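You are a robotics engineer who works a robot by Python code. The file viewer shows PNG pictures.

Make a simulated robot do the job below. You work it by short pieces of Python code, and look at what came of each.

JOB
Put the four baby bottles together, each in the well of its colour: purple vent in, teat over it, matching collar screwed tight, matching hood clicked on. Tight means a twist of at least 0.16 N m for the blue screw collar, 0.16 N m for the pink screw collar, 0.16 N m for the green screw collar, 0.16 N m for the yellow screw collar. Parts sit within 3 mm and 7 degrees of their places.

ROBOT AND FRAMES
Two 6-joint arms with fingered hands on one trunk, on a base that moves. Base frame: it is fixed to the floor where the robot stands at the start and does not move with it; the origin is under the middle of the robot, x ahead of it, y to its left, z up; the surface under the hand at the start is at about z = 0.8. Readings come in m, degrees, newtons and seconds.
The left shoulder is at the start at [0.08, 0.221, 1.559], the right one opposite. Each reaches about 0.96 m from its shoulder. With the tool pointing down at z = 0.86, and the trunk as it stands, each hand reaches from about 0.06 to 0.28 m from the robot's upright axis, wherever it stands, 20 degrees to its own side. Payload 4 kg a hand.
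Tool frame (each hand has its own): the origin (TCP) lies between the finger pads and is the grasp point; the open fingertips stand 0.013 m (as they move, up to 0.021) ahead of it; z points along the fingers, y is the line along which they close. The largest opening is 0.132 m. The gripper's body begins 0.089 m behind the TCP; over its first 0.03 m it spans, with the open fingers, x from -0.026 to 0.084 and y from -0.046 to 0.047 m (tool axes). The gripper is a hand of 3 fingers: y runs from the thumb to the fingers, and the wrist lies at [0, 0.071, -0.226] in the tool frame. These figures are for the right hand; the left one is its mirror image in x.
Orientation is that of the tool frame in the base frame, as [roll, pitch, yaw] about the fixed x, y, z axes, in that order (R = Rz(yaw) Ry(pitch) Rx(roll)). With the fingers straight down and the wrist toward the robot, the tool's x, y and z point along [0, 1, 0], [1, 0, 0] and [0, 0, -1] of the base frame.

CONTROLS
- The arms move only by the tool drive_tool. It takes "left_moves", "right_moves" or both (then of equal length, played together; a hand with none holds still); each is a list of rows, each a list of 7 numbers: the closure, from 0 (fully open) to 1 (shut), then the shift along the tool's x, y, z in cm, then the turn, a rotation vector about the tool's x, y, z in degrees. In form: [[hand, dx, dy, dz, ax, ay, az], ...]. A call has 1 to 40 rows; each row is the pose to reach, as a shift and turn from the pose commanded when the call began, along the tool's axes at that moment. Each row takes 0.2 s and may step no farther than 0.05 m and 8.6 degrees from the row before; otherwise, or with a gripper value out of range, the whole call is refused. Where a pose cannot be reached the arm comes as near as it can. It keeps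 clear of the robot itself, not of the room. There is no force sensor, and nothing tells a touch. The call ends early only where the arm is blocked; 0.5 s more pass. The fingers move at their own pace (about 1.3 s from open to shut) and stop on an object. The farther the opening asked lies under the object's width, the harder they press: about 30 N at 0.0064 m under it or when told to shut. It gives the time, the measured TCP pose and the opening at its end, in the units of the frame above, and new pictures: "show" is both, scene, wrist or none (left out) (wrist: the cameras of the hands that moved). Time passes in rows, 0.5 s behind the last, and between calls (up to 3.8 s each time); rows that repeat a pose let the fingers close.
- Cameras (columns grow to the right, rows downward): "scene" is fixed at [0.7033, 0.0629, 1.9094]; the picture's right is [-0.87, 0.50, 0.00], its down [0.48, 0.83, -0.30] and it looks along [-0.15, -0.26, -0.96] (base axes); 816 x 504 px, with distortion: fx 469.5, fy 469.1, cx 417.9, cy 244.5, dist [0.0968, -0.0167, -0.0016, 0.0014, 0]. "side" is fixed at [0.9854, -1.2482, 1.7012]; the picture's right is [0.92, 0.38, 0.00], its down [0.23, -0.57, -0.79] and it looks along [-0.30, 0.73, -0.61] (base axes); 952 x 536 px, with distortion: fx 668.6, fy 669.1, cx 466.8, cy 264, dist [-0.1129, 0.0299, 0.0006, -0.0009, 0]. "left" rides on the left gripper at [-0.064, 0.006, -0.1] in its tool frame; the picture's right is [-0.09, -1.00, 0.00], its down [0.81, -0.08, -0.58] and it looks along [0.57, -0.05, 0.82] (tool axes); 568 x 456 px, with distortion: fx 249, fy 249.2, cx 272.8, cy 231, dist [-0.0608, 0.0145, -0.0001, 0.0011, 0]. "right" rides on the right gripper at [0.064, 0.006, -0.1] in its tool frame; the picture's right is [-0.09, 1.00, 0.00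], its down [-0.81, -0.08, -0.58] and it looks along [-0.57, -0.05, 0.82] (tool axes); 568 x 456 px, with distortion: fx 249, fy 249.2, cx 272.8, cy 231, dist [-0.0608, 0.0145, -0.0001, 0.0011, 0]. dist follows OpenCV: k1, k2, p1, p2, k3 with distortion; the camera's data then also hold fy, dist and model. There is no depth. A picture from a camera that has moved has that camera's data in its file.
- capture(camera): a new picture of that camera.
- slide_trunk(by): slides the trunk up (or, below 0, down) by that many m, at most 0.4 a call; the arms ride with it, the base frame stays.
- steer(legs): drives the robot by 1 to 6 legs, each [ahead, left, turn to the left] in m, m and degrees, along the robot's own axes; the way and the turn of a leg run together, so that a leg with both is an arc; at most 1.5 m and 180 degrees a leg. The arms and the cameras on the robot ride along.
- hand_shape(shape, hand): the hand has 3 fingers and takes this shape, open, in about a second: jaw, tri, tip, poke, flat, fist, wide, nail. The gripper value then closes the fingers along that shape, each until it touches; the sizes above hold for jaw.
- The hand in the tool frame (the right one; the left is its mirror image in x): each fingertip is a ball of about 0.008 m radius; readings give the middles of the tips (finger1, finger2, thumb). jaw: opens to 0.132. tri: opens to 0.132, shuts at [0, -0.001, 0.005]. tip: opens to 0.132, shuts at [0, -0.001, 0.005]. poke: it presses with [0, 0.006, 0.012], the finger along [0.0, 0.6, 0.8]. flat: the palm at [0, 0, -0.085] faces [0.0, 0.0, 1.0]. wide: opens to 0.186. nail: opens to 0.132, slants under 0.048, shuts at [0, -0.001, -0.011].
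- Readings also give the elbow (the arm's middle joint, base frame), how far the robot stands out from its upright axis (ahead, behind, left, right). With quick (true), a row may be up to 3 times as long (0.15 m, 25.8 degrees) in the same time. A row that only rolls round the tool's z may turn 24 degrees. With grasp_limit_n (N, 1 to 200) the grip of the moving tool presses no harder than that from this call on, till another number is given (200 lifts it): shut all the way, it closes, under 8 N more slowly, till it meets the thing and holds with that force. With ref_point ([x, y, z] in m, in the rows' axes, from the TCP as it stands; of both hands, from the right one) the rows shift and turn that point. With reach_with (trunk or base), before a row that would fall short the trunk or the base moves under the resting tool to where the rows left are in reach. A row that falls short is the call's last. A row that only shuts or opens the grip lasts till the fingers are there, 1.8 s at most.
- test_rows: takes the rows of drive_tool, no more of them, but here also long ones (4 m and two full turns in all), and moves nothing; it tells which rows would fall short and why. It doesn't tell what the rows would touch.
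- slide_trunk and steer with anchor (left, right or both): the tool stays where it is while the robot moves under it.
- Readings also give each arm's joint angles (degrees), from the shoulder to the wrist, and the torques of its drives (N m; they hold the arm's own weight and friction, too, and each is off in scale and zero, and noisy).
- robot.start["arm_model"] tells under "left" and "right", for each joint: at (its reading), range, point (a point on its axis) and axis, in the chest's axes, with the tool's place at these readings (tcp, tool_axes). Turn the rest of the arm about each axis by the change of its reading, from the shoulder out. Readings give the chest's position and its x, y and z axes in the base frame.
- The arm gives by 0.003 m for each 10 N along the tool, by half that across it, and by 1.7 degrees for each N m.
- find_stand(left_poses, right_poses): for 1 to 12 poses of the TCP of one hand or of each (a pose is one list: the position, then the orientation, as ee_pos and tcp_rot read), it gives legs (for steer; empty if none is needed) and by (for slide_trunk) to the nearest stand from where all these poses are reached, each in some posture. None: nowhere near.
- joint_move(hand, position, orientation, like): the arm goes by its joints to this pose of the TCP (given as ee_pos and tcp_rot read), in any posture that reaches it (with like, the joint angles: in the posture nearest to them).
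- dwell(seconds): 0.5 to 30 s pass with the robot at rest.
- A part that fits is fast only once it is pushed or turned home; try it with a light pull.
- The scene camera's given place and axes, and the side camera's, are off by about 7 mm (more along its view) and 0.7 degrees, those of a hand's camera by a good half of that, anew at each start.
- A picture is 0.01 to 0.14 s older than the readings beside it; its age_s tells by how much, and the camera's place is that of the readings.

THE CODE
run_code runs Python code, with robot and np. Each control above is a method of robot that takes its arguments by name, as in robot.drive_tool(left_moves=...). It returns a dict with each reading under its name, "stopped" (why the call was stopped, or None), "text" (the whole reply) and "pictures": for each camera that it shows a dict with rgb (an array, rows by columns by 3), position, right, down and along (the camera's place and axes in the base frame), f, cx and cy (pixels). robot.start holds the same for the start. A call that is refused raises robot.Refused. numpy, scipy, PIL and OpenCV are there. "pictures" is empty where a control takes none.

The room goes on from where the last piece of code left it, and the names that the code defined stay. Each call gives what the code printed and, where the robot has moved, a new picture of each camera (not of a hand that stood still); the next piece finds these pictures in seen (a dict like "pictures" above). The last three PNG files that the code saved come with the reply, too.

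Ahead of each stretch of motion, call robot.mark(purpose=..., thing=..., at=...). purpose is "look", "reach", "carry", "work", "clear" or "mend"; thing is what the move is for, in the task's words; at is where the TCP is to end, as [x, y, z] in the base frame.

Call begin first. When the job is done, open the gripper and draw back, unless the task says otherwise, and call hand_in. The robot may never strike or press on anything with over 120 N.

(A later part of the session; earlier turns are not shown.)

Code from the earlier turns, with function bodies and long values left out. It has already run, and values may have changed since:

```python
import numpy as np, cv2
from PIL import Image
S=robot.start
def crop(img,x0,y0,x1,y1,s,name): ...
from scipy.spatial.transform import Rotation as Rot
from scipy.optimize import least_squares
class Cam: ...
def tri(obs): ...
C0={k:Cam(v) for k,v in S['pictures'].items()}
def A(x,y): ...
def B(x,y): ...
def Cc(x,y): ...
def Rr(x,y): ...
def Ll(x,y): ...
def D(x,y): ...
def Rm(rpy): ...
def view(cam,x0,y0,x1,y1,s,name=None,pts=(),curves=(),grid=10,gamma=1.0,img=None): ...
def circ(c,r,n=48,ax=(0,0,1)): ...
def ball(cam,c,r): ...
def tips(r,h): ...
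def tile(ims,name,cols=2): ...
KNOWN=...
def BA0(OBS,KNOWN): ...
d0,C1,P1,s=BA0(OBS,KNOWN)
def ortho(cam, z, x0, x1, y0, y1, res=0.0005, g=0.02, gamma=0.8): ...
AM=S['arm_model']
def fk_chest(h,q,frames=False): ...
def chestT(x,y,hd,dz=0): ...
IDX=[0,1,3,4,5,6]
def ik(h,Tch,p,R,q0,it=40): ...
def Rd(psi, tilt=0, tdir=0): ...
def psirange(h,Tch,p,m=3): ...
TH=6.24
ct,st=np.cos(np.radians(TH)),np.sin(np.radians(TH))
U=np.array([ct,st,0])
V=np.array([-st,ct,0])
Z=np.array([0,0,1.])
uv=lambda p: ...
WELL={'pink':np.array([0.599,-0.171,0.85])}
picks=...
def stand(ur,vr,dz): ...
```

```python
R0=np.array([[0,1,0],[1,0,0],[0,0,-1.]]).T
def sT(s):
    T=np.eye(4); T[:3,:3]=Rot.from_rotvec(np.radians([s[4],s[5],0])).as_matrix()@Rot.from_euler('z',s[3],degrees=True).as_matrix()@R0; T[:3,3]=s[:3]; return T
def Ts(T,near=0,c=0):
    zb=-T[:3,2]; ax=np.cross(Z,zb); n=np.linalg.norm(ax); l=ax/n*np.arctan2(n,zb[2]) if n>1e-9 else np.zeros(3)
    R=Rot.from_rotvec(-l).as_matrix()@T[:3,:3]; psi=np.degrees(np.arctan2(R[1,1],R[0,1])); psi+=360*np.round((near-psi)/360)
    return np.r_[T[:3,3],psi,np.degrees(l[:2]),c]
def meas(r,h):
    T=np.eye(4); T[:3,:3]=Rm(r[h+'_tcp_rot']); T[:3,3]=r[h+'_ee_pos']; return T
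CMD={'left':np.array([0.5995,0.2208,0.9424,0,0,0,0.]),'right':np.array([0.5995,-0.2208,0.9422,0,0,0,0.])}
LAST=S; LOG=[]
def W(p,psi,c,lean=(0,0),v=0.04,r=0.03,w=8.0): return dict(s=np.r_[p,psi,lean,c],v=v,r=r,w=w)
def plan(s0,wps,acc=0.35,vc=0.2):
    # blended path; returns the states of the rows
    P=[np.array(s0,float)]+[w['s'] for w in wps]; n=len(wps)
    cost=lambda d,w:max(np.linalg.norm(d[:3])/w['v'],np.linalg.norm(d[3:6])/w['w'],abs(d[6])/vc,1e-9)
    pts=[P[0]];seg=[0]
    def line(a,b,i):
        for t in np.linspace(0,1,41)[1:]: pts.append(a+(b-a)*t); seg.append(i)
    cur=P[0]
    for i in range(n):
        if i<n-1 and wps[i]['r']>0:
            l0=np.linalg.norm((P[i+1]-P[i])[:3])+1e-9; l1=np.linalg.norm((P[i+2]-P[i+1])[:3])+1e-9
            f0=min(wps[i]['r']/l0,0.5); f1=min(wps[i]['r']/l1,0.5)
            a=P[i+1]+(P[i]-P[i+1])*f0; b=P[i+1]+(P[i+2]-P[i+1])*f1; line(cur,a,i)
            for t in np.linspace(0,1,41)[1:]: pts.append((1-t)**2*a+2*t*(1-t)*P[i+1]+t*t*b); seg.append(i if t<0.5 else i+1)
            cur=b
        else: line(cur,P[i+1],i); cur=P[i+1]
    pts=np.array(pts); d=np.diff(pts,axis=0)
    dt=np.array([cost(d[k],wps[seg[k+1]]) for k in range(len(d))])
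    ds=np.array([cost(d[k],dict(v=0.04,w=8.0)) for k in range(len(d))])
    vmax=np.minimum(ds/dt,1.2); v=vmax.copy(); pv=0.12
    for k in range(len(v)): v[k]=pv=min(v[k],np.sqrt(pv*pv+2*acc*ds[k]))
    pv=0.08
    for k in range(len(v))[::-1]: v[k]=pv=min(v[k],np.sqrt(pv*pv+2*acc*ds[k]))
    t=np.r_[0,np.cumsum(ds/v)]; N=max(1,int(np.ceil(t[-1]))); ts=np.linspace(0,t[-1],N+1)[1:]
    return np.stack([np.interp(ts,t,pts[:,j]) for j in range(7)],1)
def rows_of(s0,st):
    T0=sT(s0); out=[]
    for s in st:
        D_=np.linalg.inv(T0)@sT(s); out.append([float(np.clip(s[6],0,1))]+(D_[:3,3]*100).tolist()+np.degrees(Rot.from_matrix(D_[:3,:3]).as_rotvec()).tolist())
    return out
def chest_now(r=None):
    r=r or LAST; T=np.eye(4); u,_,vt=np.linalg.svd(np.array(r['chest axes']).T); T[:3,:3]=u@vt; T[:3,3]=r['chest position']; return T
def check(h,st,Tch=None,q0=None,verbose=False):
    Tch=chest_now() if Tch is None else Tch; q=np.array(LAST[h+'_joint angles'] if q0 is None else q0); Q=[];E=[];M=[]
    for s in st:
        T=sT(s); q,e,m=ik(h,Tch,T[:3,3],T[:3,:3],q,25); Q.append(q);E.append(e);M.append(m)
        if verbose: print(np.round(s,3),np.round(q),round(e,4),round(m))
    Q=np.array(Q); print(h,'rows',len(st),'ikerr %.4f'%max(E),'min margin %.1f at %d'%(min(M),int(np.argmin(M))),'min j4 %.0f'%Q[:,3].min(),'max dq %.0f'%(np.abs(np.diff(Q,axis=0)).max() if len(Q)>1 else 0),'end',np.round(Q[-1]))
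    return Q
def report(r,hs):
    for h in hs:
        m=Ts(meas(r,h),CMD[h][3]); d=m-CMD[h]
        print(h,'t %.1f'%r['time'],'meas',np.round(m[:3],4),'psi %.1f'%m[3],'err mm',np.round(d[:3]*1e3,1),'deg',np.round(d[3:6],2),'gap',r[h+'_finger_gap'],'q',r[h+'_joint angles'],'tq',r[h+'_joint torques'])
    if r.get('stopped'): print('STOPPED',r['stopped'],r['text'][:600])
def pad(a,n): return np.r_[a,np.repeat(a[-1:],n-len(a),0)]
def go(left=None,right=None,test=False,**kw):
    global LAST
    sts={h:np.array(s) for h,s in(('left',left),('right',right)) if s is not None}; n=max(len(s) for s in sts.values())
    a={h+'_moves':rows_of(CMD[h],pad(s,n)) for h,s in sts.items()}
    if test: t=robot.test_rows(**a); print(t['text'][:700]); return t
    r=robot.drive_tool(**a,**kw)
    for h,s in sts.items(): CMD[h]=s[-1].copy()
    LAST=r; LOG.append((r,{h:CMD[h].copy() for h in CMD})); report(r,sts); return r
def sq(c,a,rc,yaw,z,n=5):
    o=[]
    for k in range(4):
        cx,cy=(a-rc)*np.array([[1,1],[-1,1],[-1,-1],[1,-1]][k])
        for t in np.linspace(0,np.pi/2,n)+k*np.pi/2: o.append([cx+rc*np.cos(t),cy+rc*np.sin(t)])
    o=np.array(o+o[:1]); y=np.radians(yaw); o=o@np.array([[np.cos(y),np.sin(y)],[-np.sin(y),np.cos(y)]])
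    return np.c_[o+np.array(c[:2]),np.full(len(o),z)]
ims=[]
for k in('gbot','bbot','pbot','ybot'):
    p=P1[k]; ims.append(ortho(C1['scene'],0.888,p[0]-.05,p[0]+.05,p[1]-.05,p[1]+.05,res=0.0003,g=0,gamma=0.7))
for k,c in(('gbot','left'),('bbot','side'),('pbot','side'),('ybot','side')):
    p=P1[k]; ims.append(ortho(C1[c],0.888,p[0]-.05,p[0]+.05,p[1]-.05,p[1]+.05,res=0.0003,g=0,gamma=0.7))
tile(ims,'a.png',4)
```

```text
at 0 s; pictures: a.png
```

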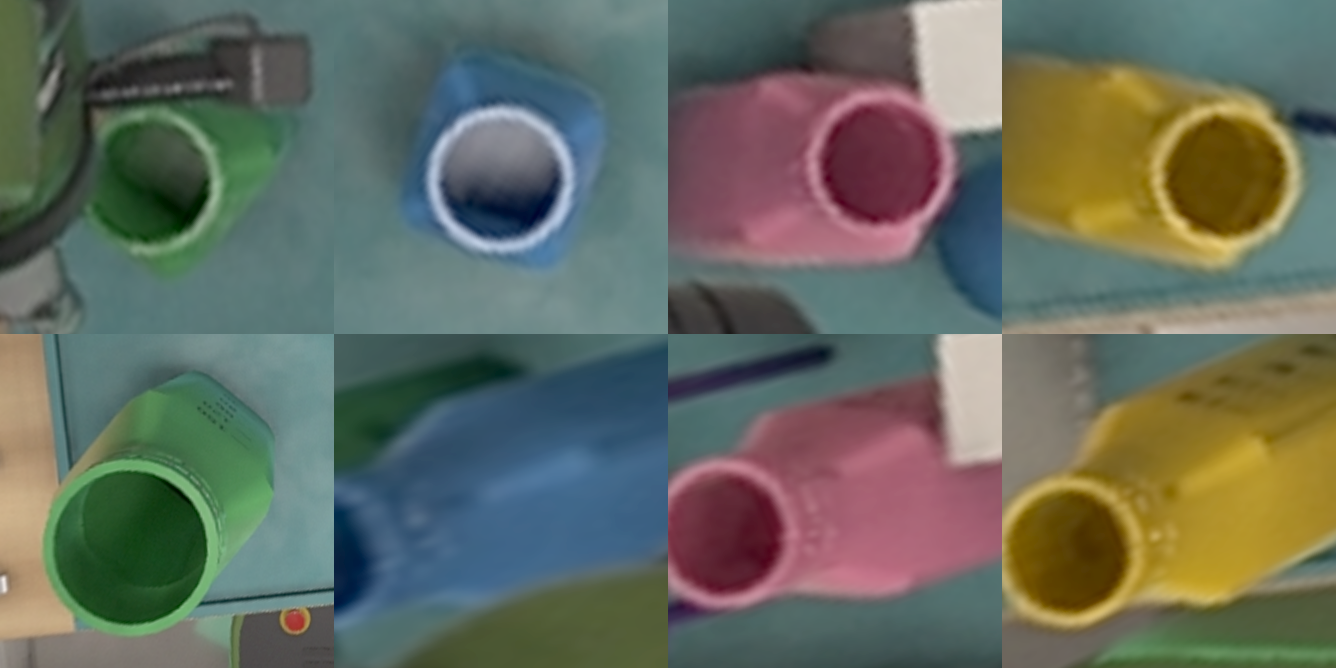

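```python
UR,VR=0.20,-0.28
def pre(p): q=uv(p); return np.array([q[0]-UR,q[1]-VR,p[2]])
def jplan(h,s0,s1,q0,Tch,bump=0.0,qg=None):
    T=sT(s1); q1,e,m=ik(h,Tch,T[:3,3],T[:3,:3],[0,20,0,70,0,-90,0] if qg is None else qg,80); print('goal',np.round(q1),e,m)
    return q1
Tch=chest_now()
gl=pre(np.r_[P1['gbot'][:2],1.0]); gr=pre(np.r_[P1['pbot'][:2],1.0]); print(gl,gr)
stL=plan(CMD['left'],[W([0.60,0.26,0.955],-45,0.2,r=0.1),W(gl,-100-TH,0.45)])
stR=plan(CMD['right'],[W([0.61,-0.215,0.96],60,0.2,r=0.1),W(gr,140-TH,0.45)])
Q=check('left',stL,verbose=True);Q=check('right',stR,verbose=True)
go(stL,stR,test=True)
```

```text
[0.3758 0.4133 1.    ] [ 0.4953 -0.1923  1.    ]
[ 0.6    0.223  0.943 -2.758  0.     0.     0.012] [  -0.   40.    0.   35.   -2. -115.   -3.] 0.0 0
[ 0.6    0.228  0.945 -7.977  0.     0.     0.035] [  -0.   39.    0.   36.   -6. -115.   -8.] 0.0 0
[  0.6     0.234   0.947 -15.269   0.      0.      0.068] [  -0.   38.    0.   38.  -10. -115.  -16.] 0.0 0
[  0.6     0.241   0.949 -22.79    0.      0.      0.101] [  -1.   37.    0.   41.  -15. -115.  -24.] 0.0 0
[  0.597   0.248   0.951 -30.31    0.      0.      0.134] [  -1.   35.    0.   45.  -20. -115.  -32.] 0.0 0
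[  0.59    0.258   0.954 -37.831   0.      0.      0.167] [  -1.   32.    0.   51.  -25. -114.  -41.] 0.0 1
[  0.579   0.27    0.958 -45.352   0.      0.      0.199] [  -0.   28.    0.   58.  -30. -114.  -51.] 0.0 1
[  0.563   0.284   0.962 -52.873   0.      0.      0.231] [   1.   23.    0.   66.  -34. -112.  -60.] 0.0 3
[  0.542   0.299   0.967 -60.393   0.      0.      0.263] [   2.   18.    0.   75.  -37. -110.  -70.] 0.0 5
[  0.516   0.317   0.972 -67.914   0.      0.      0.294] [   4.   13.    0.   83.  -39. -106.  -80.] 0.0 9
[  0.489   0.336   0.977 -75.435   0.      0.      0.324] [   6.    7.    0.   91.  -41. -102.  -89.] 0.0 13
[  0.461   0.355   0.983 -82.955   0.      0.      0.355] [  9.   2.   0.  98. -40. -96. -98.] 0.0 19
[  0.434   0.374   0.988 -90.476   0.      0.      0.386] [  13.   -3.    0.  105.  -39.  -90. -108.] 0.0 25
[  0.407   0.392   0.994 -97.841   0.      0.      0.416] [  18.   -7.    0.  110.  -36.  -84. -118.] 0.0 31
[   0.387    0.406    0.998 -103.268    0.       0.       0.438] [  22.  -10.    0.  113.  -32.  -79. -126.] 0.0 34
[   0.376    0.413    1.    -106.24     0.       0.       0.45 ] [  24.  -12.    0.  115.  -30.  -77. -131.] 0.0 32
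left rows 16 ikerr 0.0000 min margin -0.3 at 2 min j4 35 max dq 10 end [  24.  -12.    0.  115.  -30.  -77. -131.]
[ 0.6   -0.221  0.943  3.055  0.     0.     0.01 ] [  -0.   40.    0.   35.   -2. -115.   -3.] 0.0 0
[ 0.601 -0.22   0.945  8.733  0.     0.     0.029] [  -1.   40.    0.   36.   -5. -115.   -8.] 0.0 0
[ 0.602 -0.219  0.947 16.387  0.     0.     0.055] [  -2.   39.    0.   37.  -10. -115.  -15.] 0.0 0
[ 0.604 -0.218  0.949 24.154  0.     0.     0.081] [  -3.   38.    0.   39.  -15. -114.  -23.] 0.0 1
[ 0.605 -0.218  0.952 31.921  0.     0.     0.106] [  -4.   37.    0.   41.  -19. -114.  -30.] 0.0 1
[ 0.605 -0.217  0.954 39.688  0.     0.     0.132] [  -5.   36.    0.   44.  -23. -113.  -38.] 0.0 2
[ 0.603 -0.216  0.957 47.454  0.     0.     0.158] [  -6.   34.    0.   49.  -27. -112.  -45.] 0.0 3
[ 0.599 -0.214  0.96  55.221  0.     0.     0.184] [  -7.   31.    0.   54.  -31. -111.  -53.] 0.0 4
[ 0.593 -0.213  0.963 62.988  0.     0.     0.211] [  -8.   28.    0.   59.  -34. -109.  -60.] 0.0 6
[ 0.586 -0.211  0.967 70.755  0.     0.     0.237] [  -8.   25.    0.   64.  -37. -107.  -68.] 0.0 8
[ 0.578 -0.209  0.971 78.522  0.     0.     0.263] [  -9.   22.    0.   70.  -38. -104.  -75.] 0.0 11
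[ 0.568 -0.207  0.974 86.289  0.     0.     0.289] [ -10.   19.    0.   75.  -40. -102.  -82.] 0.0 13
[ 0.557 -0.205  0.978 94.056  0.     0.     0.315] [-11.  15.   0.  81. -40. -99. -89.] 0.0 16
[  0.545  -0.202   0.983 101.822   0.      0.      0.342] [-11.  12.   0.  86. -40. -96. -96.] 0.0 19
[  0.533  -0.2     0.987 109.589   0.      0.      0.368] [ -12.    9.    0.   91.  -40.  -92. -102.] 0.0 23
[  0.521  -0.197   0.991 117.356   0.      0.      0.394] [ -12.    5.    0.   96.  -38.  -89. -109.] 0.0 26
[  0.509  -0.195   0.995 125.007   0.      0.      0.42 ] [ -12.    2.    0.  100.  -36.  -85. -115.] 0.0 30
[  0.5    -0.193   0.998 130.683   0.      0.      0.44 ] [ -12.    0.    0.  103.  -35.  -83. -120.] 0.0 32
[  0.495  -0.192   1.    133.76    0.      0.      0.45 ] [ -12.   -1.    0.  104.  -34.  -82. -123.] 0.0 33
right rows 19 ikerr 0.0000 min margin 0.1 at 1 min j4 35 max dq 8 end [ -12.   -1.    0.  104.  -34.  -82. -123.]
every row is in reach
left fingertips at the last pose, as now bent (base frame): [[0.342, 0.346, 0.997], [0.365, 0.339, 0.997], [0.396, 0.485, 0.998]]
right fingertips at the last pose, as now bent (base frame): [[0.434, -0.147, 0.997], [0.452, -0.131, 0.997], [0.546, -0.247, 0.998]]
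at 0 s; pictures: scene, side
```

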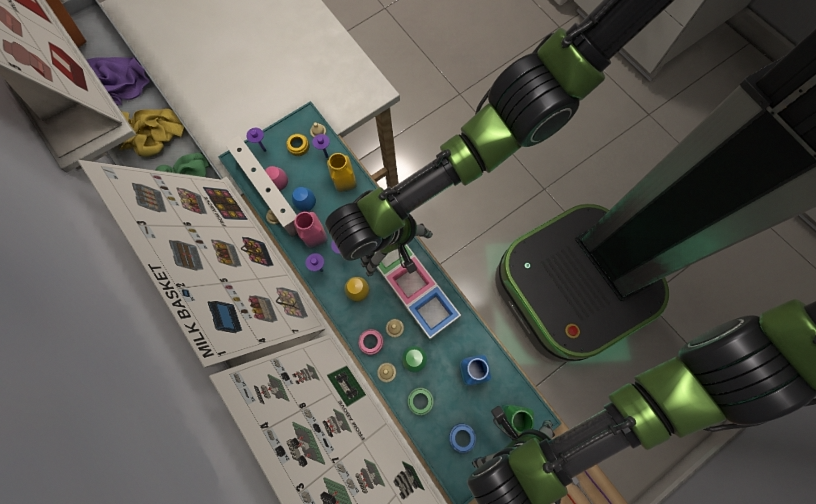

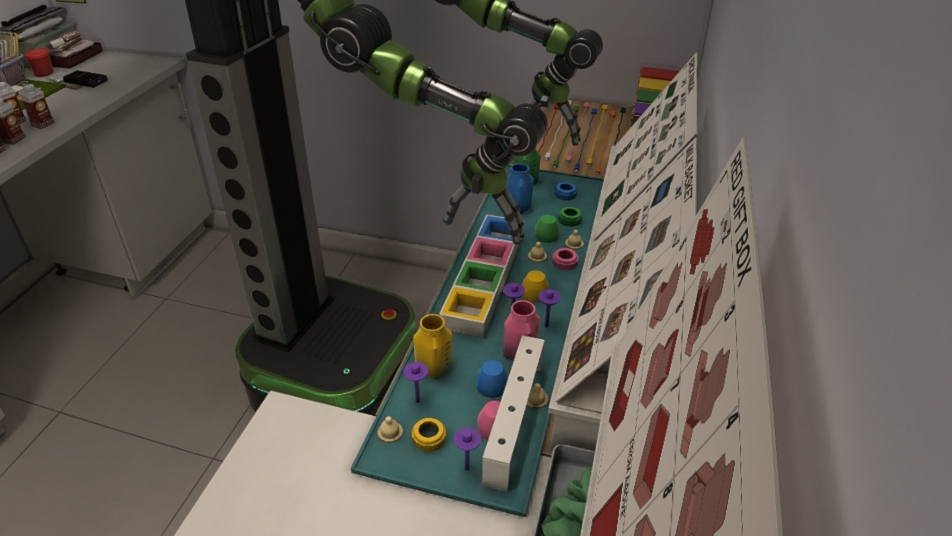

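```python
robot.mark(purpose='reach',thing='green bottle and pink bottle',at=[0.558,0.195,1.0])
r=go(stL,stR,show='both'); PICS=[]
def keep(r,tag):
    for c,p in r['pictures'].items(): PICS.append(dict(tag=tag,cam=c,p=p,r=r))
keep(S,'start'); keep(r,'pre')
for k in('trunk travel left (down, up)','robot x, y, heading','chest position','chest axes','left_fingertips','right_fingertips'): print(k,r[k])
th=np.radians(TH); M=np.array([[np.sin(th)/th,-(1-np.cos(th))/th],[(1-np.cos(th))/th,np.sin(th)/th]])
leg=np.linalg.solve(M,(UR*U+VR*V)[:2]); print(leg)
r=robot.steer(legs=[[float(leg[0]),float(leg[1]),TH]]); LAST=r; print(r['text'])
```

```text
left t 5.1 meas [0.3743 0.4134 1.0029] psi -106.2 err mm [-1.5  0.1  2.9] deg [ 0.04 -0.04  0.22] gap 0.0723 q [24.6, -12.0, 0.0, 115.8, -29.9, -77.0, -131.1] tq [0.3, 5.73, 0.2, 6.54, -0.37, 0.35, -0.1]
right t 5.1 meas [ 0.4951 -0.1921  1.0033] psi 133.8 err mm [-0.2  0.2  3.3] deg [0.04 0.07 0.07] gap 0.0712 q [-12.2, -0.9, 0.0, 104.7, -33.6, -81.8, -123.4] tq [0.25, 11.36, 1.82, 5.88, -0.56, 0.05, -0.11]
trunk travel left (down, up) [-0.812, 0.028]
robot x, y, heading [-0.0031, 0.0023, -0.1]
chest position [0.0023, 0.0003, 1.5594]
chest axes [[1.0, 0.0, -0.0015], [0.0, 1.0, -0.0003], [0.0015, 0.0003, 1.0]]
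left_fingertips [[-0.0127, 0.0445, 0.0062], [0.012, 0.0439, 0.0066], [0.0, -0.0448, 0.004]]
right_fingertips [[0.0119, 0.0434, 0.0051], [-0.0122, 0.044, 0.005], [0.0005, -0.0452, 0.0043]]
[ 0.215  -0.2688]
time: 8.2
left_ee_pos: [0.5516, 0.1907, 1.0023]
left_tcp_rot: [179.8, 0.0, -10.3]
left_finger_gap: 0.0723
left_shape: jaw
left_fingertips: [[-0.0127, 0.0445, 0.0062], [0.012, 0.0439, 0.0066], [0.0, -0.0448, 0.004]]
left_joint angles: [24.6, -12.0, 0.0, 115.8, -29.8, -76.9, -131.2]
left_joint torques: [-0.3, 6.65, 0.88, 6.78, -0.34, 0.29, -0.04]
left_elbow: [0.2477, -0.0534, 1.1852]
right_ee_pos: [0.7347, -0.3991, 1.0016]
right_tcp_rot: [-179.9, -0.1, -130.1]
right_finger_gap: 0.0712
right_shape: jaw
right_fingertips: [[0.0119, 0.0434, 0.0051], [-0.0122, 0.044, 0.005], [0.0005, -0.0452, 0.0043]]
right_joint angles: [-12.2, -1.0, 0.0, 104.8, -33.6, -81.8, -123.4]
right_joint torques: [0.25, 12.59, 1.74, 5.3, -0.58, 0.18, -0.03]
right_elbow: [0.3547, -0.4629, 1.1839]
trunk travel left (down, up): [-0.812, 0.028]
robot x, y, heading: [0.2229, -0.2601, 5.8]
stands out: [0.554, 0.29, 0.49, 0.305]
chest position: [0.2255, -0.2589, 1.5591]
chest axes: [[0.9945, 0.1048, -0.001], [-0.1048, 0.9945, -0.0007], [0.0009, 0.0008, 1.0]]
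at 8 s; pictures: scene, right, left, side
```

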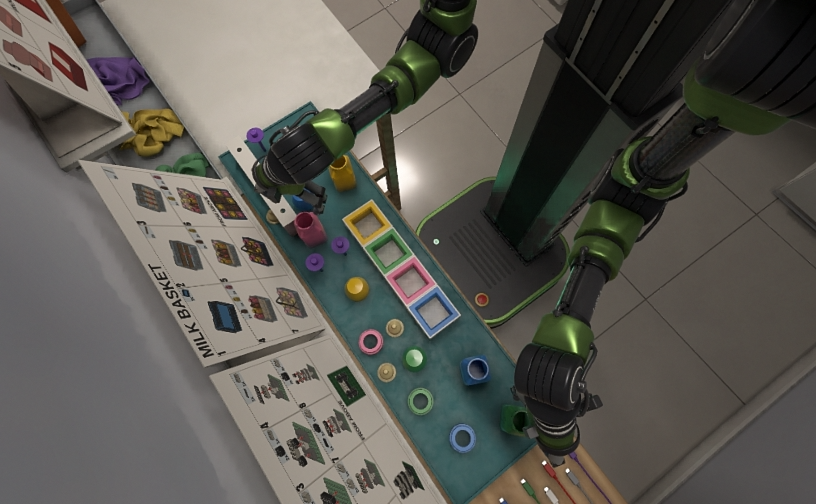

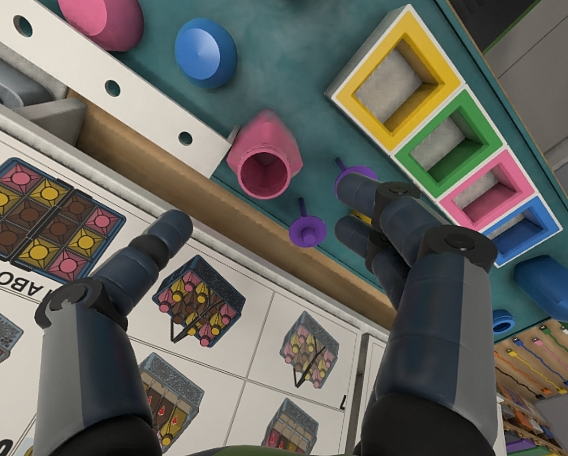

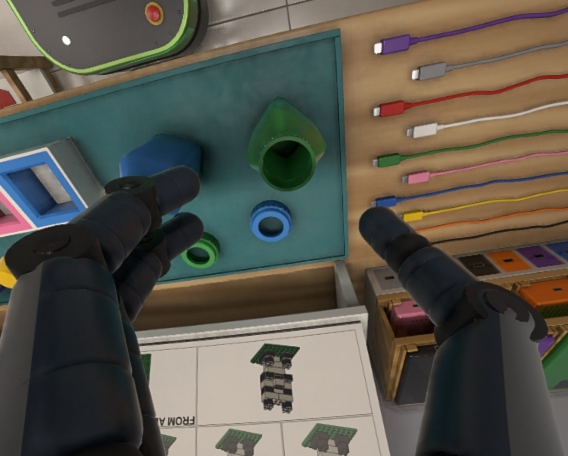

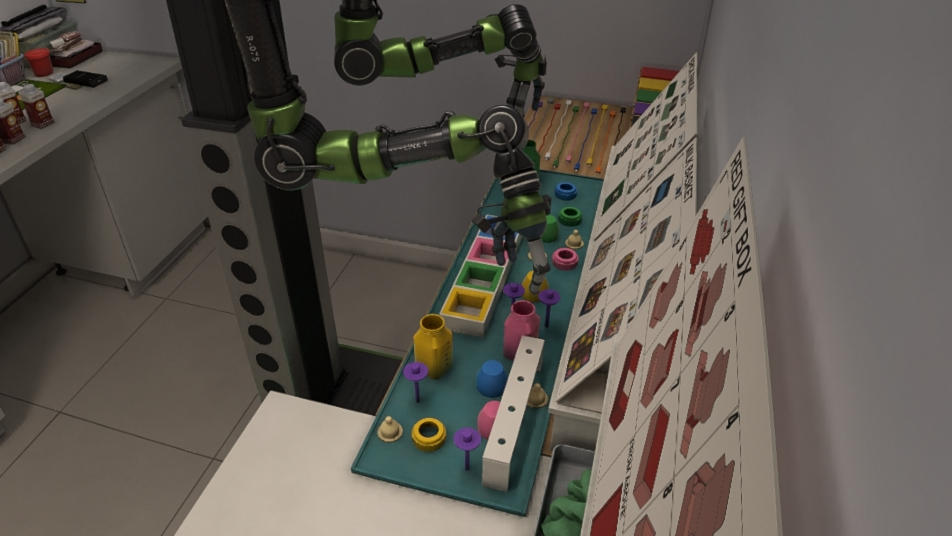

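```python
for c in ('left','right','scene','side'): PICS.append(dict(tag='stand',cam=c,p=seen[c],r=LAST))
def camT(p):
    c=Cam(p); T=np.eye(4); T[:3,:3]=c.R.T; T[:3,3]=c.pos; return T
for e in PICS:
    if e['cam'] in('left','right'):
        Mx=np.linalg.inv(meas(e['r'],e['cam']))@camT(e['p']); print(e['tag'],e['cam'],Mx[:3,3]*1e3,Rot.from_matrix(Mx[:3,:3]).as_euler('xyz',degrees=True))
r2=robot.capture(camera='left'); print(r2.keys()); print(r2['pictures']['left']['position'],seen['left']['position'],r2.get('left_ee_pos'),r2.get('time'))
CAL=dict(zip(C0,d0))
def cam_of(p,c): return Cam(p).adj(CAL[c])
def model_curves():
    o=[]
    for k,p in P1.items():
        if k.endswith('bot'): o+=[circ(p,0.0205),circ(p,0.018)]
        if k.endswith('col'): o+=[circ(p,0.016),circ(p,0.0238)]
        if k.endswith('hood'): o+=[circ(p,0.0178)]
        if k.endswith('disc'): o+=[circ(p,0.0205)]
        if k.startswith('hole'): o+=[circ(p,0.005)]
    for w in WELL.values(): o+=[sq(w,0.0405,0.001,TH,0.85),sq(w,0.03,0.001,TH,0.85)]
    return o
view(cam_of(seen['left'],'left'),0,0,568,456,2.2,'a.png',curves=model_curves(),grid=20)
view(cam_of(seen['right'],'right'),0,0,568,456,2.2,'b.png',curves=model_curves(),grid=20);
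```

```text
start right [  63.8       5.2253 -100.1093] [-35.0546   0.0472  95.3586]
start left [ -64.1       8.0255 -100.0142] [-35.1099  -0.0037 -95.3608]
pre right [ 64.2523   5.1215 -98.9912] [-35.0451  -0.1382  95.2809]
pre left [-63.2649   5.1235 -99.471 ] [-35.18     0.0057 -95.2645]
stand left [ -63.1291    5.3171 -100.082 ] [-35.1053   0.1234 -95.3599]
stand right [  63.7987    4.4244 -102.0967] [-35.1542   0.1466  95.3475]
dict_keys(['stopped', 'text', 'taken', 'pictures'])
[0.4886 0.1971 1.1024] [0.4886 0.1971 1.1024] None None
at 8 s; pictures: a.png, b.png
```

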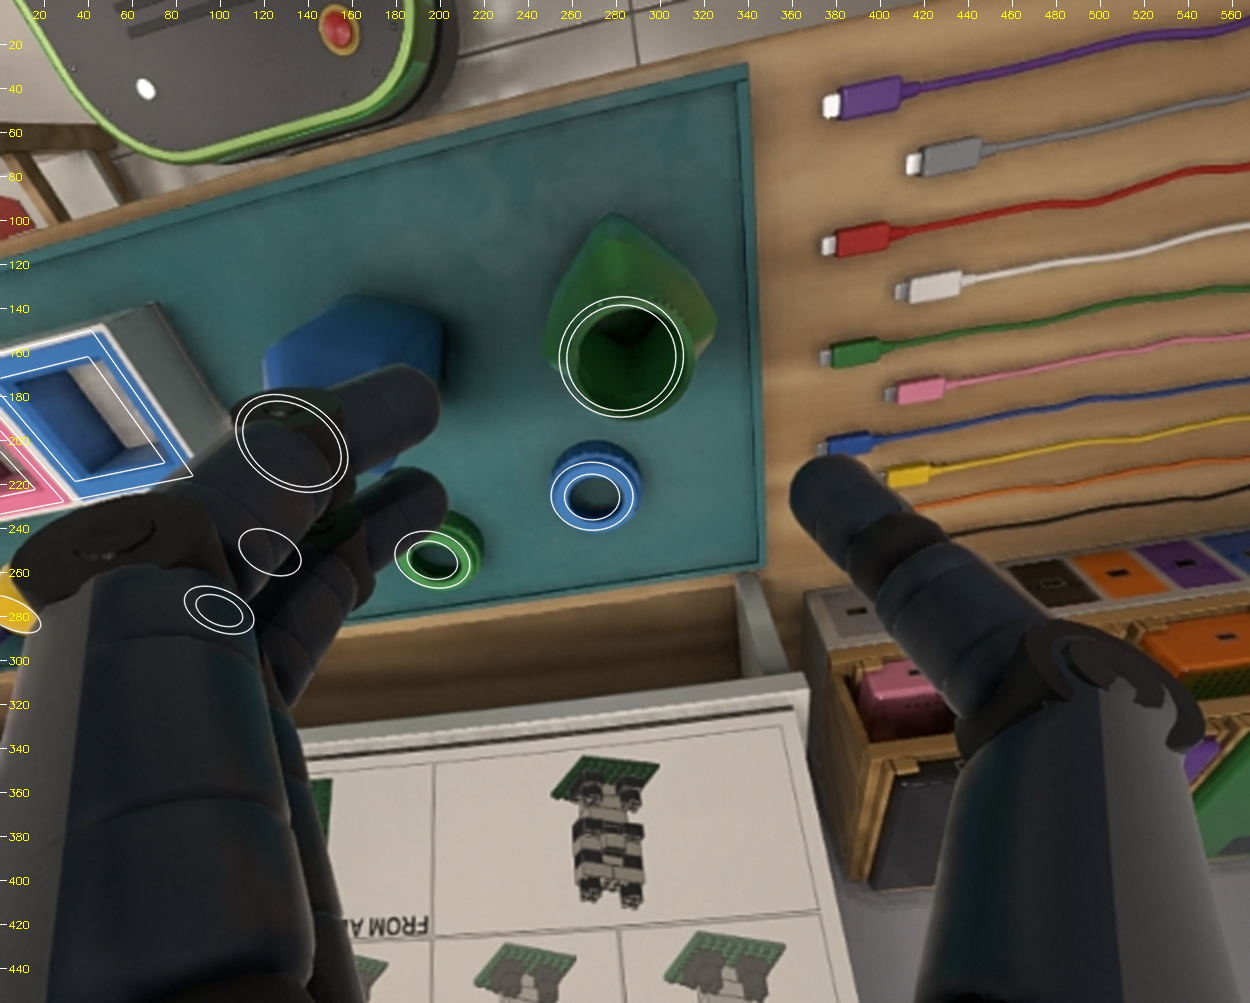

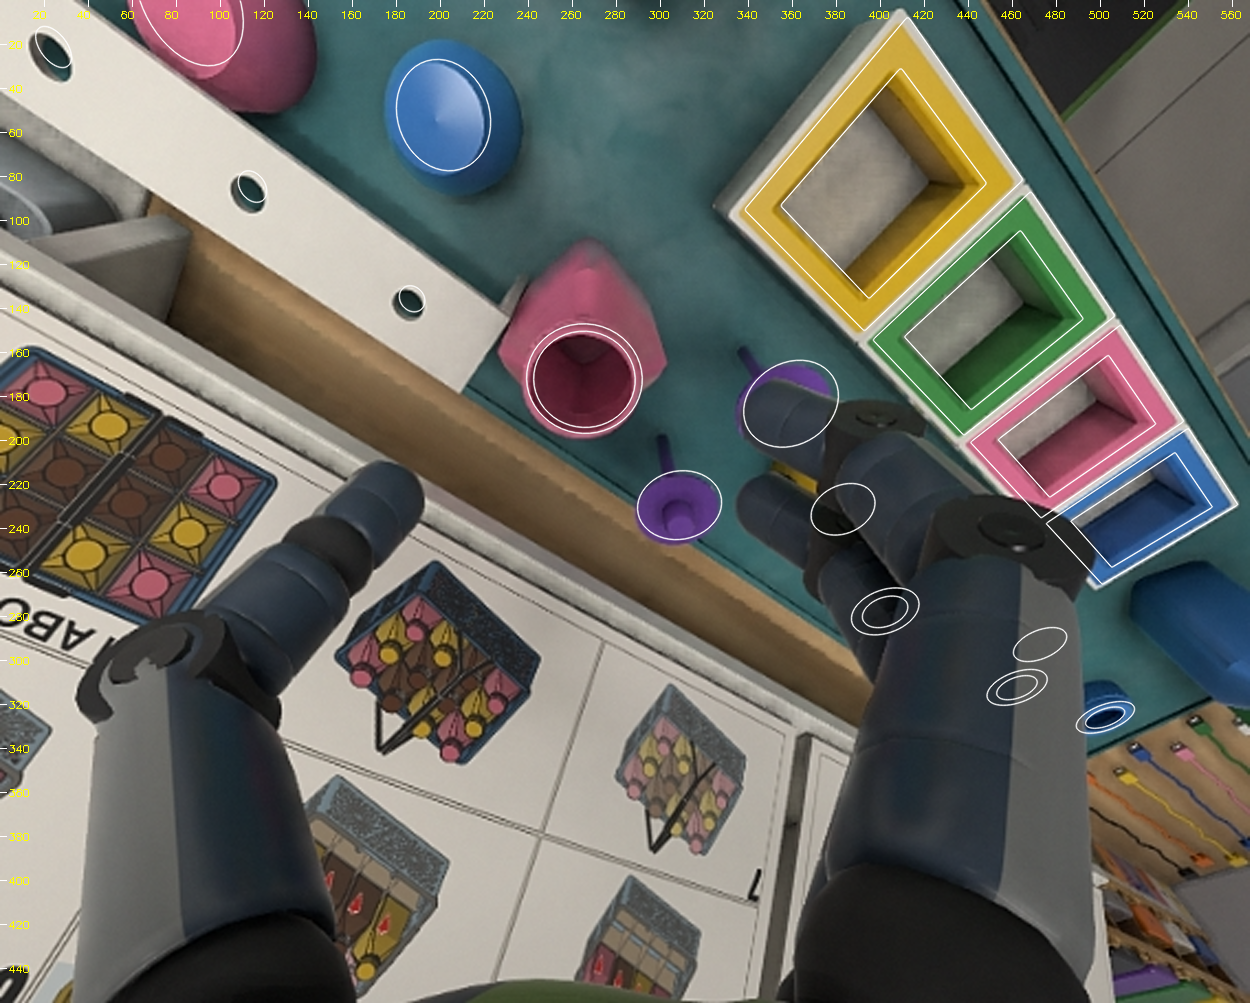

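```python
from scipy.ndimage import map_coordinates
HUE={'blue':(212,16,0.45),'pink':(338,18,0.25),'green':(128,24,0.35),'yellow':(45,13,0.55),'purple':(272,18,0.4),'teat':(40,14,0.15),'white':None}
def colmask(rgb,col):
    hsv=cv2.cvtColor(rgb.astype(np.float32)/255,cv2.COLOR_RGB2HSV)
    if col=='white': return (hsv[...,1]<0.2)&(hsv[...,2]>0.45)
    h,dh,s=HUE[col]; return (np.abs((hsv[...,0]-h+180)%360-180)<dh)&(hsv[...,1]>s)&(hsv[...,2]>0.08)
_cache={}
def prep(rgb):
    k=id(rgb)
    if k not in _cache:
        lab=cv2.cvtColor(cv2.GaussianBlur(rgb,(0,0),0.5).astype(np.float32)/255,cv2.COLOR_RGB2Lab); _cache[k]=(rgb,lab,{})
    return _cache[k]
def edges(cam,P,Pin,col,win=3,thr=2.0,side=1,sign=0):
    # P: model points; Pin: points just inside; side=+1: the colour must be found inside, -1 outside; sign: +1 inside brighter
    rgb,lab,mk=prep(cam.rgb)
    if col and col not in mk: mk[col]=colmask(rgb,col)
    H,Wd=rgb.shape[:2]; dirs=(P-cam.pos); ok=(dirs@cam.R[2])>0.45*np.linalg.norm(dirs,axis=1)
    q=cam.proj(P); t=np.gradient(q,axis=0); t/=np.linalg.norm(t,axis=1)[:,None]+1e-9; n=np.c_[t[:,1],-t[:,0]]
    n*=np.sign(np.sum(n*(q-cam.proj(Pin)),1))[:,None]
    ok&=(q[:,0]>win+3)&(q[:,0]<Wd-win-4)&(q[:,1]>win+3)&(q[:,1]<H-win-4)
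    d=np.arange(-win-1,win+1.01,0.25); X=q[:,None,:]+d[None,:,None]*n[:,None,:]
    prof=np.stack([map_coordinates(lab[...,c],[X[...,1],X[...,0]],order=1,mode='nearest') for c in range(3)],-1)
    g=prof[:,4:]-prof[:,:-4]; dd=d[2:-2]; G=np.linalg.norm(g*[1,0.7,0.7],axis=-1)
    if sign: G=G*((-g[...,0]*sign)>0)
    sc=G*np.exp(-0.5*(dd/(win*0.9))**2); pk=np.zeros_like(G,bool); pk[:,1:-1]=(G[:,1:-1]>=G[:,:-2])&(G[:,1:-1]>=G[:,2:]); sc=sc*pk
    j=np.clip(sc.argmax(1),3,len(dd)-4); i=np.arange(len(P)); ok&=(sc.max(1)>0)&(G[i,j]>thr)
    w=np.stack([G[i,j+k] for k in range(-3,4)],1); w=np.maximum(w-0.5*G[i,j][:,None],0)+1e-9; off=dd[j]+0.25*(w@np.arange(-3,4))/w.sum(1)
    e=q+off[:,None]*n
    if col:
        c=np.round(e-side*1.5*n).astype(int); c[:,0]=np.clip(c[:,0],0,Wd-1); c[:,1]=np.clip(c[:,1],0,H-1); ok&=mk[col][c[:,1],c[:,0]]
    return ok,e,n
TT=np.linspace(0,2*np.pi,48,endpoint=False); UC=np.c_[np.cos(TT),np.sin(TT),0*TT]
COL={'g':'green','b':'blue','p':'pink','y':'yellow'}
PAR={};SIG={}
def setp(k,v,s): PAR[k]=np.atleast_1d(np.array(v,float)); SIG[k]=np.broadcast_to(np.array(s,float),PAR[k].shape).copy()
for c in CAL: setp('cal_'+c,CAL[c],(1 if c in('scene','side') else 0.6)*np.array([.006,.006,.012,.01,.01,.01]))
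for k,p in P1.items():
    if k[-3:] in('bot','col','ood','isc') or k[:4]=='hole': setp(k,p[:2],1)
setp('z_bot',0.9187,1);setp('z_col',0.8302,1);setp('z_hood',0.854,1);setp('z_disc',0.8841,1);setp('z_hole',0.8829,1);setp('z_well',0.85,1)
setp('r_bot',[0.0205,0.018],1);setp('r_col',[0.016,0.0238],1);setp('r_hood',0.0178,1);setp('r_disc',0.0205,1);setp('r_hole',0.005,1)
setp('wells',[0.599,-0.171,TH,0.0875,0.0405,0.030],1e3)
WI={'blue':1,'pink':0,'green':-1,'yellow':-2}
def wellc(p,w):
    x,y,a,sp=p['wells'][:4]; a=np.radians(a); return np.array([x-np.sin(a)*sp*WI[w],y+np.cos(a)*sp*WI[w],p['z_well'][0]])
def curve(p,name):
    # returns points, inner points, colour, side, sign
    k,i=name
    if k in WI:
        c=wellc(p,k); a=np.radians(p['wells'][2])+(i%4)*np.pi/2; n=np.array([np.cos(a),np.sin(a),0]); t=np.array([-n[1],n[0],0]); hw=p['wells'][4+i//4]
        P=c+n*hw+np.outer(np.linspace(-0.85,0.85,12)*hw,t); return P,P-n*0.001,k,(1 if i<4 else -1),0
    ty='hole' if k[:4]=='hole' else 'disc' if k.endswith('disc') else k[1:]
    c=np.r_[p[k],p['z_'+ty]]; r=p['r_'+ty][i]; P=c+r*UC; Pin=c+0.9*r*UC
    if ty=='hole': return P,Pin,'white',-1,-1
    if ty=='disc': return P,Pin,'purple',1,0
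    if ty=='bot': return (P,Pin,COL[k[0]],1,1) if i==0 else (P,Pin,COL[k[0]],-1,-1)
    if ty=='col': return (P,Pin,COL[k[0]],-1,-1) if i==0 else (P,Pin,COL[k[0]],1,1)
    return P,Pin,COL[k[0]],1,1
ALLC=[(w,i) for w in WI for i in range(8)]+[(k,i) for k in PAR if k[1:] in('bot','col') and k[0] in 'gbpy' for i in(0,1)]+[(k,0) for k in PAR if (k[1:]=='hood' or k[:4] in('vent','hole'))]
def pcam(p,e):
    c=e['C'].adj(p['cal_'+e['cam']]); k='pose_%d'%e['i']
    return c.adj(p[k]) if k in p else c
def associate(e,p,win):
    c=pcam(p,e); e['obs']=[]
    for nm in ALLC:
        if nm[0] in e.get('skip',()): continue
        P,Pin,col,side,sign=curve(p,nm); ok,q,n=edges(c,P,Pin,col,win,side=side,sign=sign)
        if ok.sum()>=(6 if len(P)<20 else 20): e['obs'].append((nm,ok,q[ok],n[ok]))
def flat(p,keys): return np.concatenate([p[k] for k in keys])
def unflat(x,keys,p):
    p=dict(p);i=0
    for k in keys: n=len(p[k]); p[k]=x[i:i+n]; i+=n
    return p
def eres(p,e,cv):
    if not e['obs']: return np.zeros(0)
    c=pcam(p,e)
    for o in e['obs']:
        if o[0] not in cv: cv[o[0]]=curve(p,o[0])[0]
    P=np.concatenate([cv[o[0]][o[1]] for o in e['obs']]); q=np.concatenate([o[2] for o in e['obs']]); n=np.concatenate([o[3] for o in e['obs']])
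    return np.sum((c.proj(P)-q)*n,1)
def BA(ES,wins=(3,2,1.5),psig=(0.0004,0.0006)):
    global PAR
    for e in ES:
        if e['cam'] in('left','right') and 'pose_%d'%e['i'] not in PAR: setp('pose_%d'%e['i'],np.zeros(6),1)
    keys=list(PAR)
    for win in wins:
        for e in ES: associate(e,PAR,win)
        x0=flat(PAR,keys)
        def f(x):
            p=unflat(x,keys,PAR); cv={}; r=np.concatenate([eres(p,e,cv) for e in ES])
            r=np.sign(r)*np.sqrt(np.log1p((r/0.35)**2))*0.5
            pr=[p[k]/SIG[k] for k in keys if k[:4]=='cal_']+[p[k]/np.repeat(psig,3) for k in keys if k[:5]=='pose_']+[(x-x0)*2]
            pr+=[(C0[c].adj(p['cal_'+c]).proj(P)[0]-q)/s for c,P,q,s in KNOWN]
            return np.concatenate([r]+pr)
        s=least_squares(f,x0,x_scale='jac',max_nfev=8); PAR=unflat(s.x,keys,PAR)
    for c in CAL: CAL[c]=PAR['cal_'+c]
    for e in ES:
        r=eres(PAR,e,{}); print(e['tag'],e['cam'],len(r),'med %.2f'%(np.median(np.abs(r)) if len(r) else 0),np.round(PAR.get('pose_%d'%e['i'],np.zeros(6))*[1e3,1e3,1e3,57.3,57.3,57.3],2))
    for c in CAL: print(c,np.round(CAL[c]*[1e3,1e3,1e3,57.3,57.3,57.3],2))
    return s
for i,e in enumerate(PICS): e['i']=i; e['C']=Cam(e['p'])
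ES=[e for e in PICS if not(e['tag']=='pre' and e['cam'] in('scene','side'))]
import time; t0=time.time(); s=BA(ES); print(time.time()-t0)
for k in PAR:
    if k[:4] not in('cal_','pose'): print(k,PAR[k])
def show_obs(e,s=2.2,name=None):
    c=pcam(PAR,e); im=view(c,0,0,2000,2000,s,None,grid=0)
    for o in e['obs']:
        for q in o[2]: cv2.circle(im,tuple(np.round((q+.5)*s-.5).astype(int).tolist()),1,(255,0,0),-1)
    if name: Image.fromarray(im).save(name)
    return im
tile([show_obs(e,1.3) for e in ES if e['cam'] in('left','right')],'a.png',2)
```

```text
code13:31: RuntimeWarning: invalid value encountered in cast
  c=np.round(e-side*1.5*n).astype(int); c[:,0]=np.clip(c[:,0],0,Wd-1); c[:,1]=np.clip(c[:,1],0,H-1); ok&=mk[col][c[:,1],c[:,0]]
start scene 945 med 0.16 [0. 0. 0. 0. 0. 0.]
start right 521 med 0.16 [ 0.32  0.19 -0.3   0.04 -0.04  0.02]
start left 168 med 0.35 [-0.07  0.02  0.32 -0.    0.   -0.01]
start side 1469 med 0.18 [0. 0. 0. 0. 0. 0.]
pre right 837 med 0.13 [ 0.06  0.2  -0.03  0.   -0.02 -0.01]
pre left 136 med 0.14 [ 0.17  0.08  0.04  0.   -0.01  0.  ]
stand left 338 med 0.16 [-0.46 -0.26 -0.4   0.    0.01  0.01]
stand right 789 med 0.18 [-0.01 -0.35  0.33 -0.04  0.05 -0.01]
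stand scene 707 med 0.17 [0. 0. 0. 0. 0. 0.]
stand side 1260 med 0.17 [0. 0. 0. 0. 0. 0.]
scene [ 0.07 -1.85  6.22 -0.46  0.44 -0.39]
right [ 5.45 -1.51 -0.59 -0.02 -0.16 -0.22]
left [-3.23 -1.04  9.74  0.33  0.09  0.05]
side [ 0.44 -2.84  5.72  0.26 -0.23  0.09]
19.21779704093933
hole1 [ 0.799  -0.6505]
hole2 [ 0.7916 -0.5857]
hole3 [ 0.7845 -0.521 ]
hole4 [ 0.7775 -0.4565]
ventA_disc [ 0.75   -0.6669]
ventB_disc [ 0.6194 -0.5729]
ventC_disc [ 0.7685 -0.3073]
ventD_disc [ 0.7009 -0.3149]
ycol [ 0.67   -0.6354]
pcol [ 0.7462 -0.0982]
gcol [0.7122 0.0671]
bcol [0.6719 0.1736]
ybot [ 0.6116 -0.4876]
pbot [ 0.7436 -0.3937]
bbot [0.5796 0.0712]
gbot [0.5589 0.1968]
yhood [ 0.7169 -0.2219]
bhood [ 0.7244 -0.4897]
ghood [ 0.6797 -0.0158]
phood [ 0.76   -0.5741]
z_bot [0.9189]
z_col [0.8311]
z_hood [0.8545]
z_disc [0.8854]
z_hole [0.8835]
z_well [0.8485]
r_bot [0.0217 0.0181]
r_col [0.0159 0.0239]
r_hood [0.0181]
r_disc [0.0207]
r_hole [0.0057]
wells [ 0.6    -0.1704  6.2977  0.0879  0.0409  0.0306]
at 8 s; pictures: a.png
```

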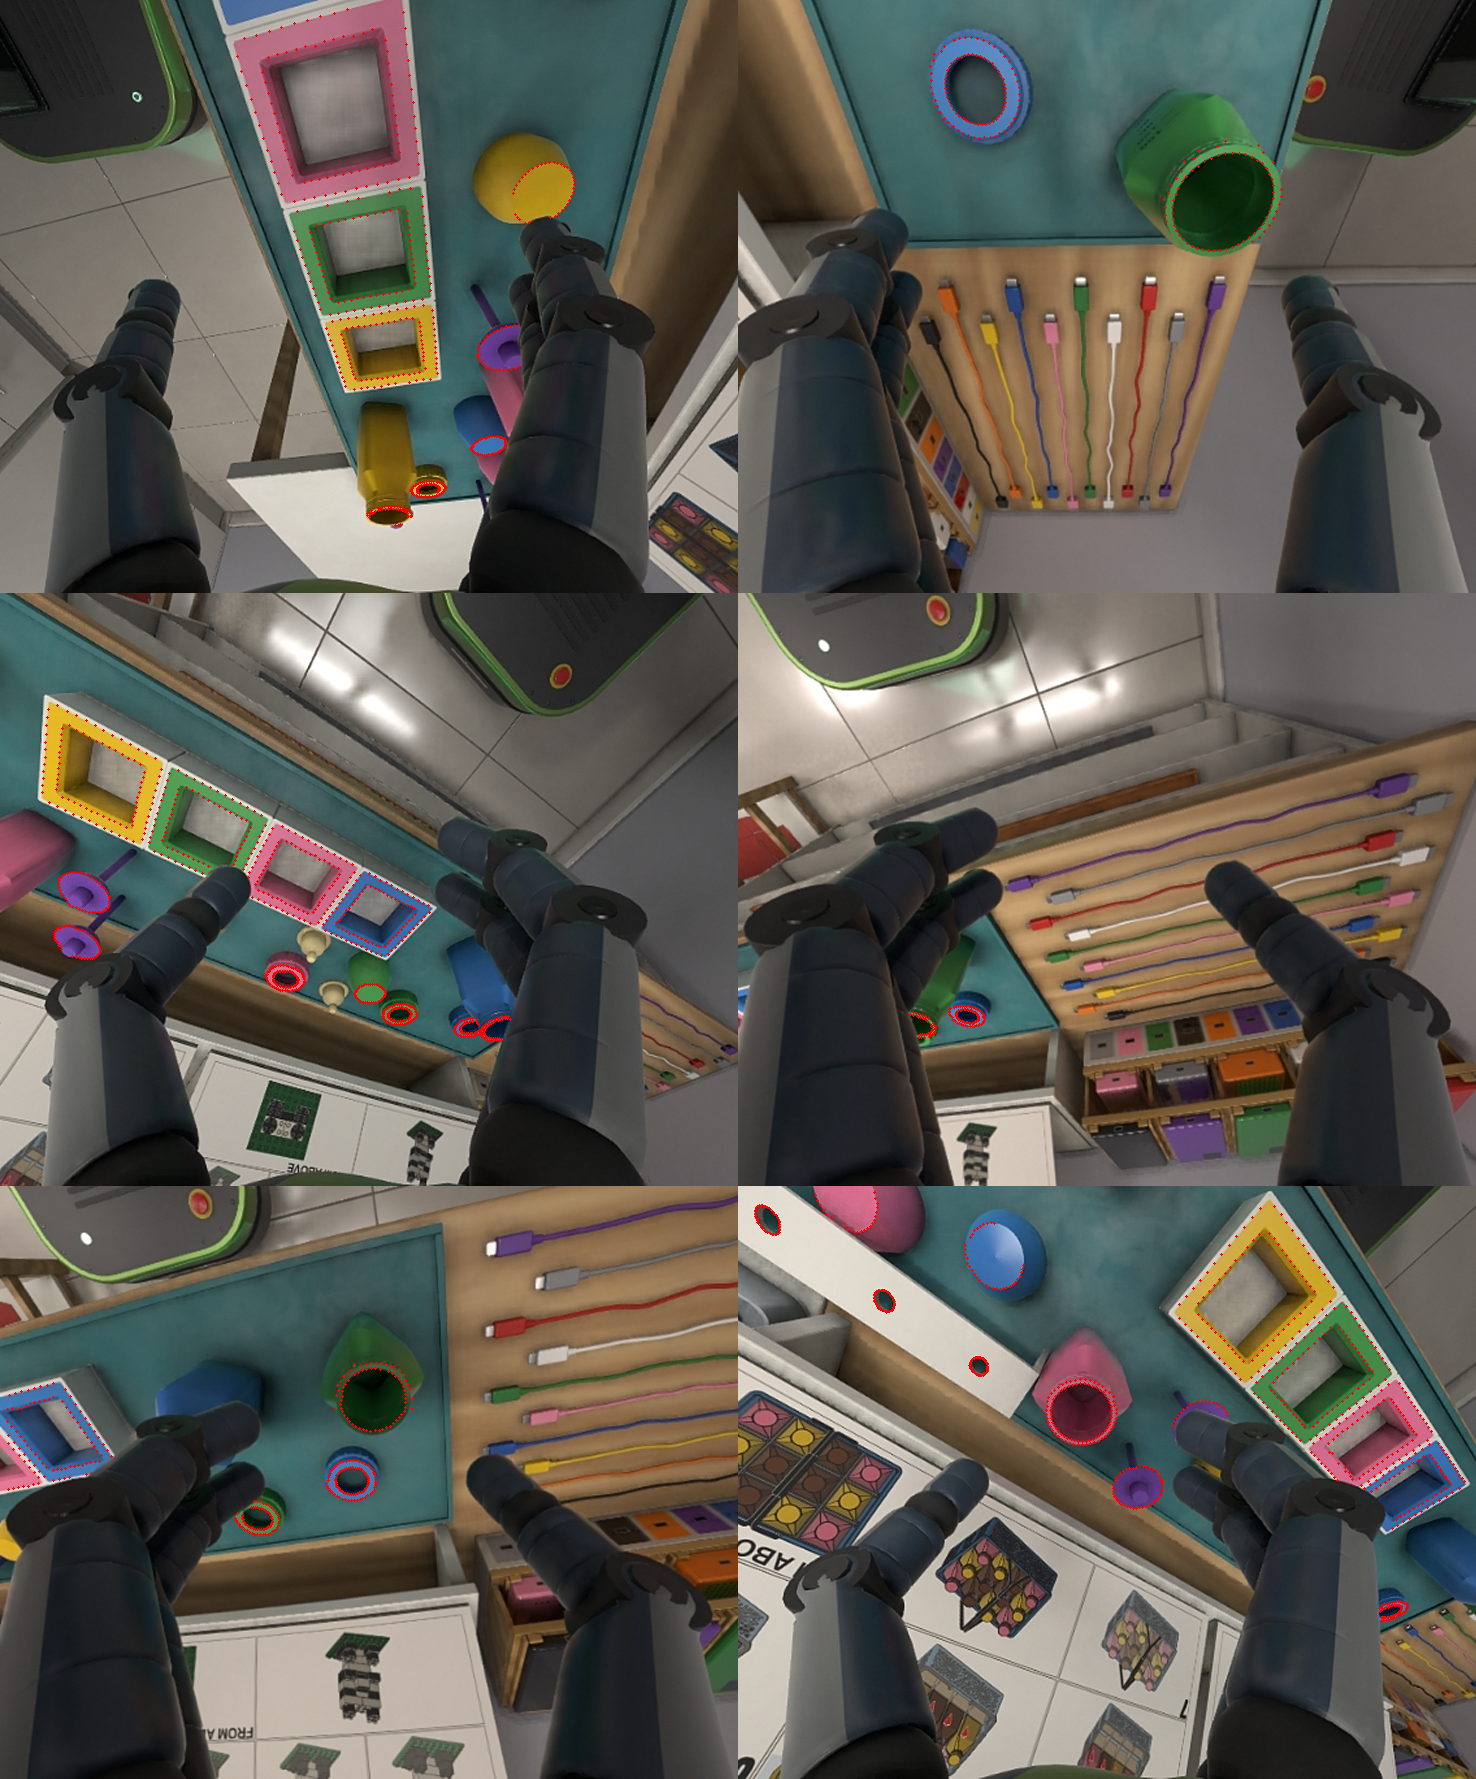

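```python
from scipy.spatial import ConvexHull
def E(tag,cam): return [e for e in PICS if e['tag']==tag and e['cam']==cam][-1]
def EC(tag,cam): return pcam(PAR,E(tag,cam))
def hull2(cam,P):
    q=cam.proj(P); h=ConvexHull(q).vertices; return q[h]
def sdist(poly,pts):
    a=poly; b=np.roll(poly,-1,0); t=b-a; L=np.linalg.norm(t,axis=1)+1e-12; t=t/L[:,None]; n=np.c_[t[:,1],-t[:,0]]
    return np.max(np.einsum('pkj,kj->pk',pts[:,None,:]-a[None],n),1)
def resamp(poly,step=2.0):
    p=np.r_[poly,poly[:1]]; s=np.r_[0,np.cumsum(np.linalg.norm(np.diff(p,axis=0),axis=1))]; t=np.arange(0,s[-1],step); return np.c_[np.interp(t,s,p[:,0]),np.interp(t,s,p[:,1])]
class PixCam:
    def __init__(s,cam): s.rgb=cam.rgb; s.pos=np.array([0,0,-1e6]); s.R=np.eye(3)
    def proj(s,P): return P[:,:2]
def sil_edges(cam,poly,col,win,thr=2.0):
    q=resamp(poly,1.5); c=q.mean(0); P=np.c_[q,0*q[:,0]]; ok,e,n=edges(PixCam(cam),P,np.c_[c+(q-c)*0.9,0*q[:,0]],col,win,thr)
    m=prep(cam.rgb)[2][col]; o=np.round(np.nan_to_num(e+2.5*n)).astype(int); o[:,0]=np.clip(o[:,0],0,m.shape[1]-1); o[:,1]=np.clip(o[:,1],0,m.shape[0]-1)
    ok&=~m[o[:,1],o[:,0]]
    return e[ok]
BOT=dict(a=0.026,rc=0.008,hs=0.031,H=0.11)
def botpts(c,yaw,B=None,lean=(0,0)):
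    B=B or BOT; P=np.r_[sq((0,0),B['a'],B['rc'],yaw,-B['H'],9),sq((0,0),B['a'],B['rc'],yaw,-B['hs'],9),circ((0,0,0),0.0207)]
    return P@Rot.from_rotvec(np.radians([lean[0],lean[1],0])).as_matrix().T+c
YAW={'g':-37.,'b':-19.,'p':-5.5,'y':-14.5}
use={'g':[('start','left'),('stand','left'),('stand','scene')],'p':[('stand','right'),('start','scene'),('start','side')],'y':[('start','right'),('start','scene'),('start','side')],'b':[('start','scene'),('start','side'),('stand','left')]}
x=np.r_[BOT['a'],BOT['rc'],BOT['hs'],BOT['H'],list(YAW.values())]
for win in(3,2,1.5):
    ob=[]
    Bd=lambda x:dict(a=x[0],rc=x[1],hs=x[2],H=x[3])
    for i,k in enumerate(YAW):
        for tg in use[k]:
            c=EC(*tg); ctr=np.r_[PAR[k+'bot'],PAR['z_bot']]; ob.append((i,c,ctr,sil_edges(c,hull2(c,botpts(ctr,x[4+i],Bd(x))),COL[k],win)))
    s=least_squares(lambda x:np.concatenate([sdist(hull2(c,botpts(ctr,x[4+i],Bd(x))),q) for i,c,ctr,q in ob]),x,loss='cauchy',f_scale=0.4,x_scale=[.001]*4+[1]*4); x=s.x; print(x,np.median(abs(s.fun)))
BOT=Bd(x); YAW=dict(zip(YAW,x[4:]))
ims=[]
for i,c,ctr,q in ob:
    h=hull2(c,botpts(ctr,x[4+i])); m=h.mean(0); R_=max(np.ptp(h,axis=0))*0.7; ims.append(cv2.resize(view(c,m[0]-R_,m[1]-R_,m[0]+R_,m[1]+R_,400/(2*R_),curves=[np.r_[h,h[:1]]],grid=0,gamma=0.6),(400,400)))
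tile(ims,'a.png',3)
```

```text
[  0.0266   0.0107   0.031    0.1084 -40.0164 -17.0346  -5.0748 -11.8329] 0.35466539000034747
[  0.0266   0.0109   0.031    0.1084 -40.0954 -19.3154  -5.1236 -11.7293] 0.3177495805520273
[  0.0267   0.0111   0.0311   0.1083 -40.0439 -19.8642  -5.0228 -11.8029] 0.30061074047905395
at 8 s; pictures: a.png
```

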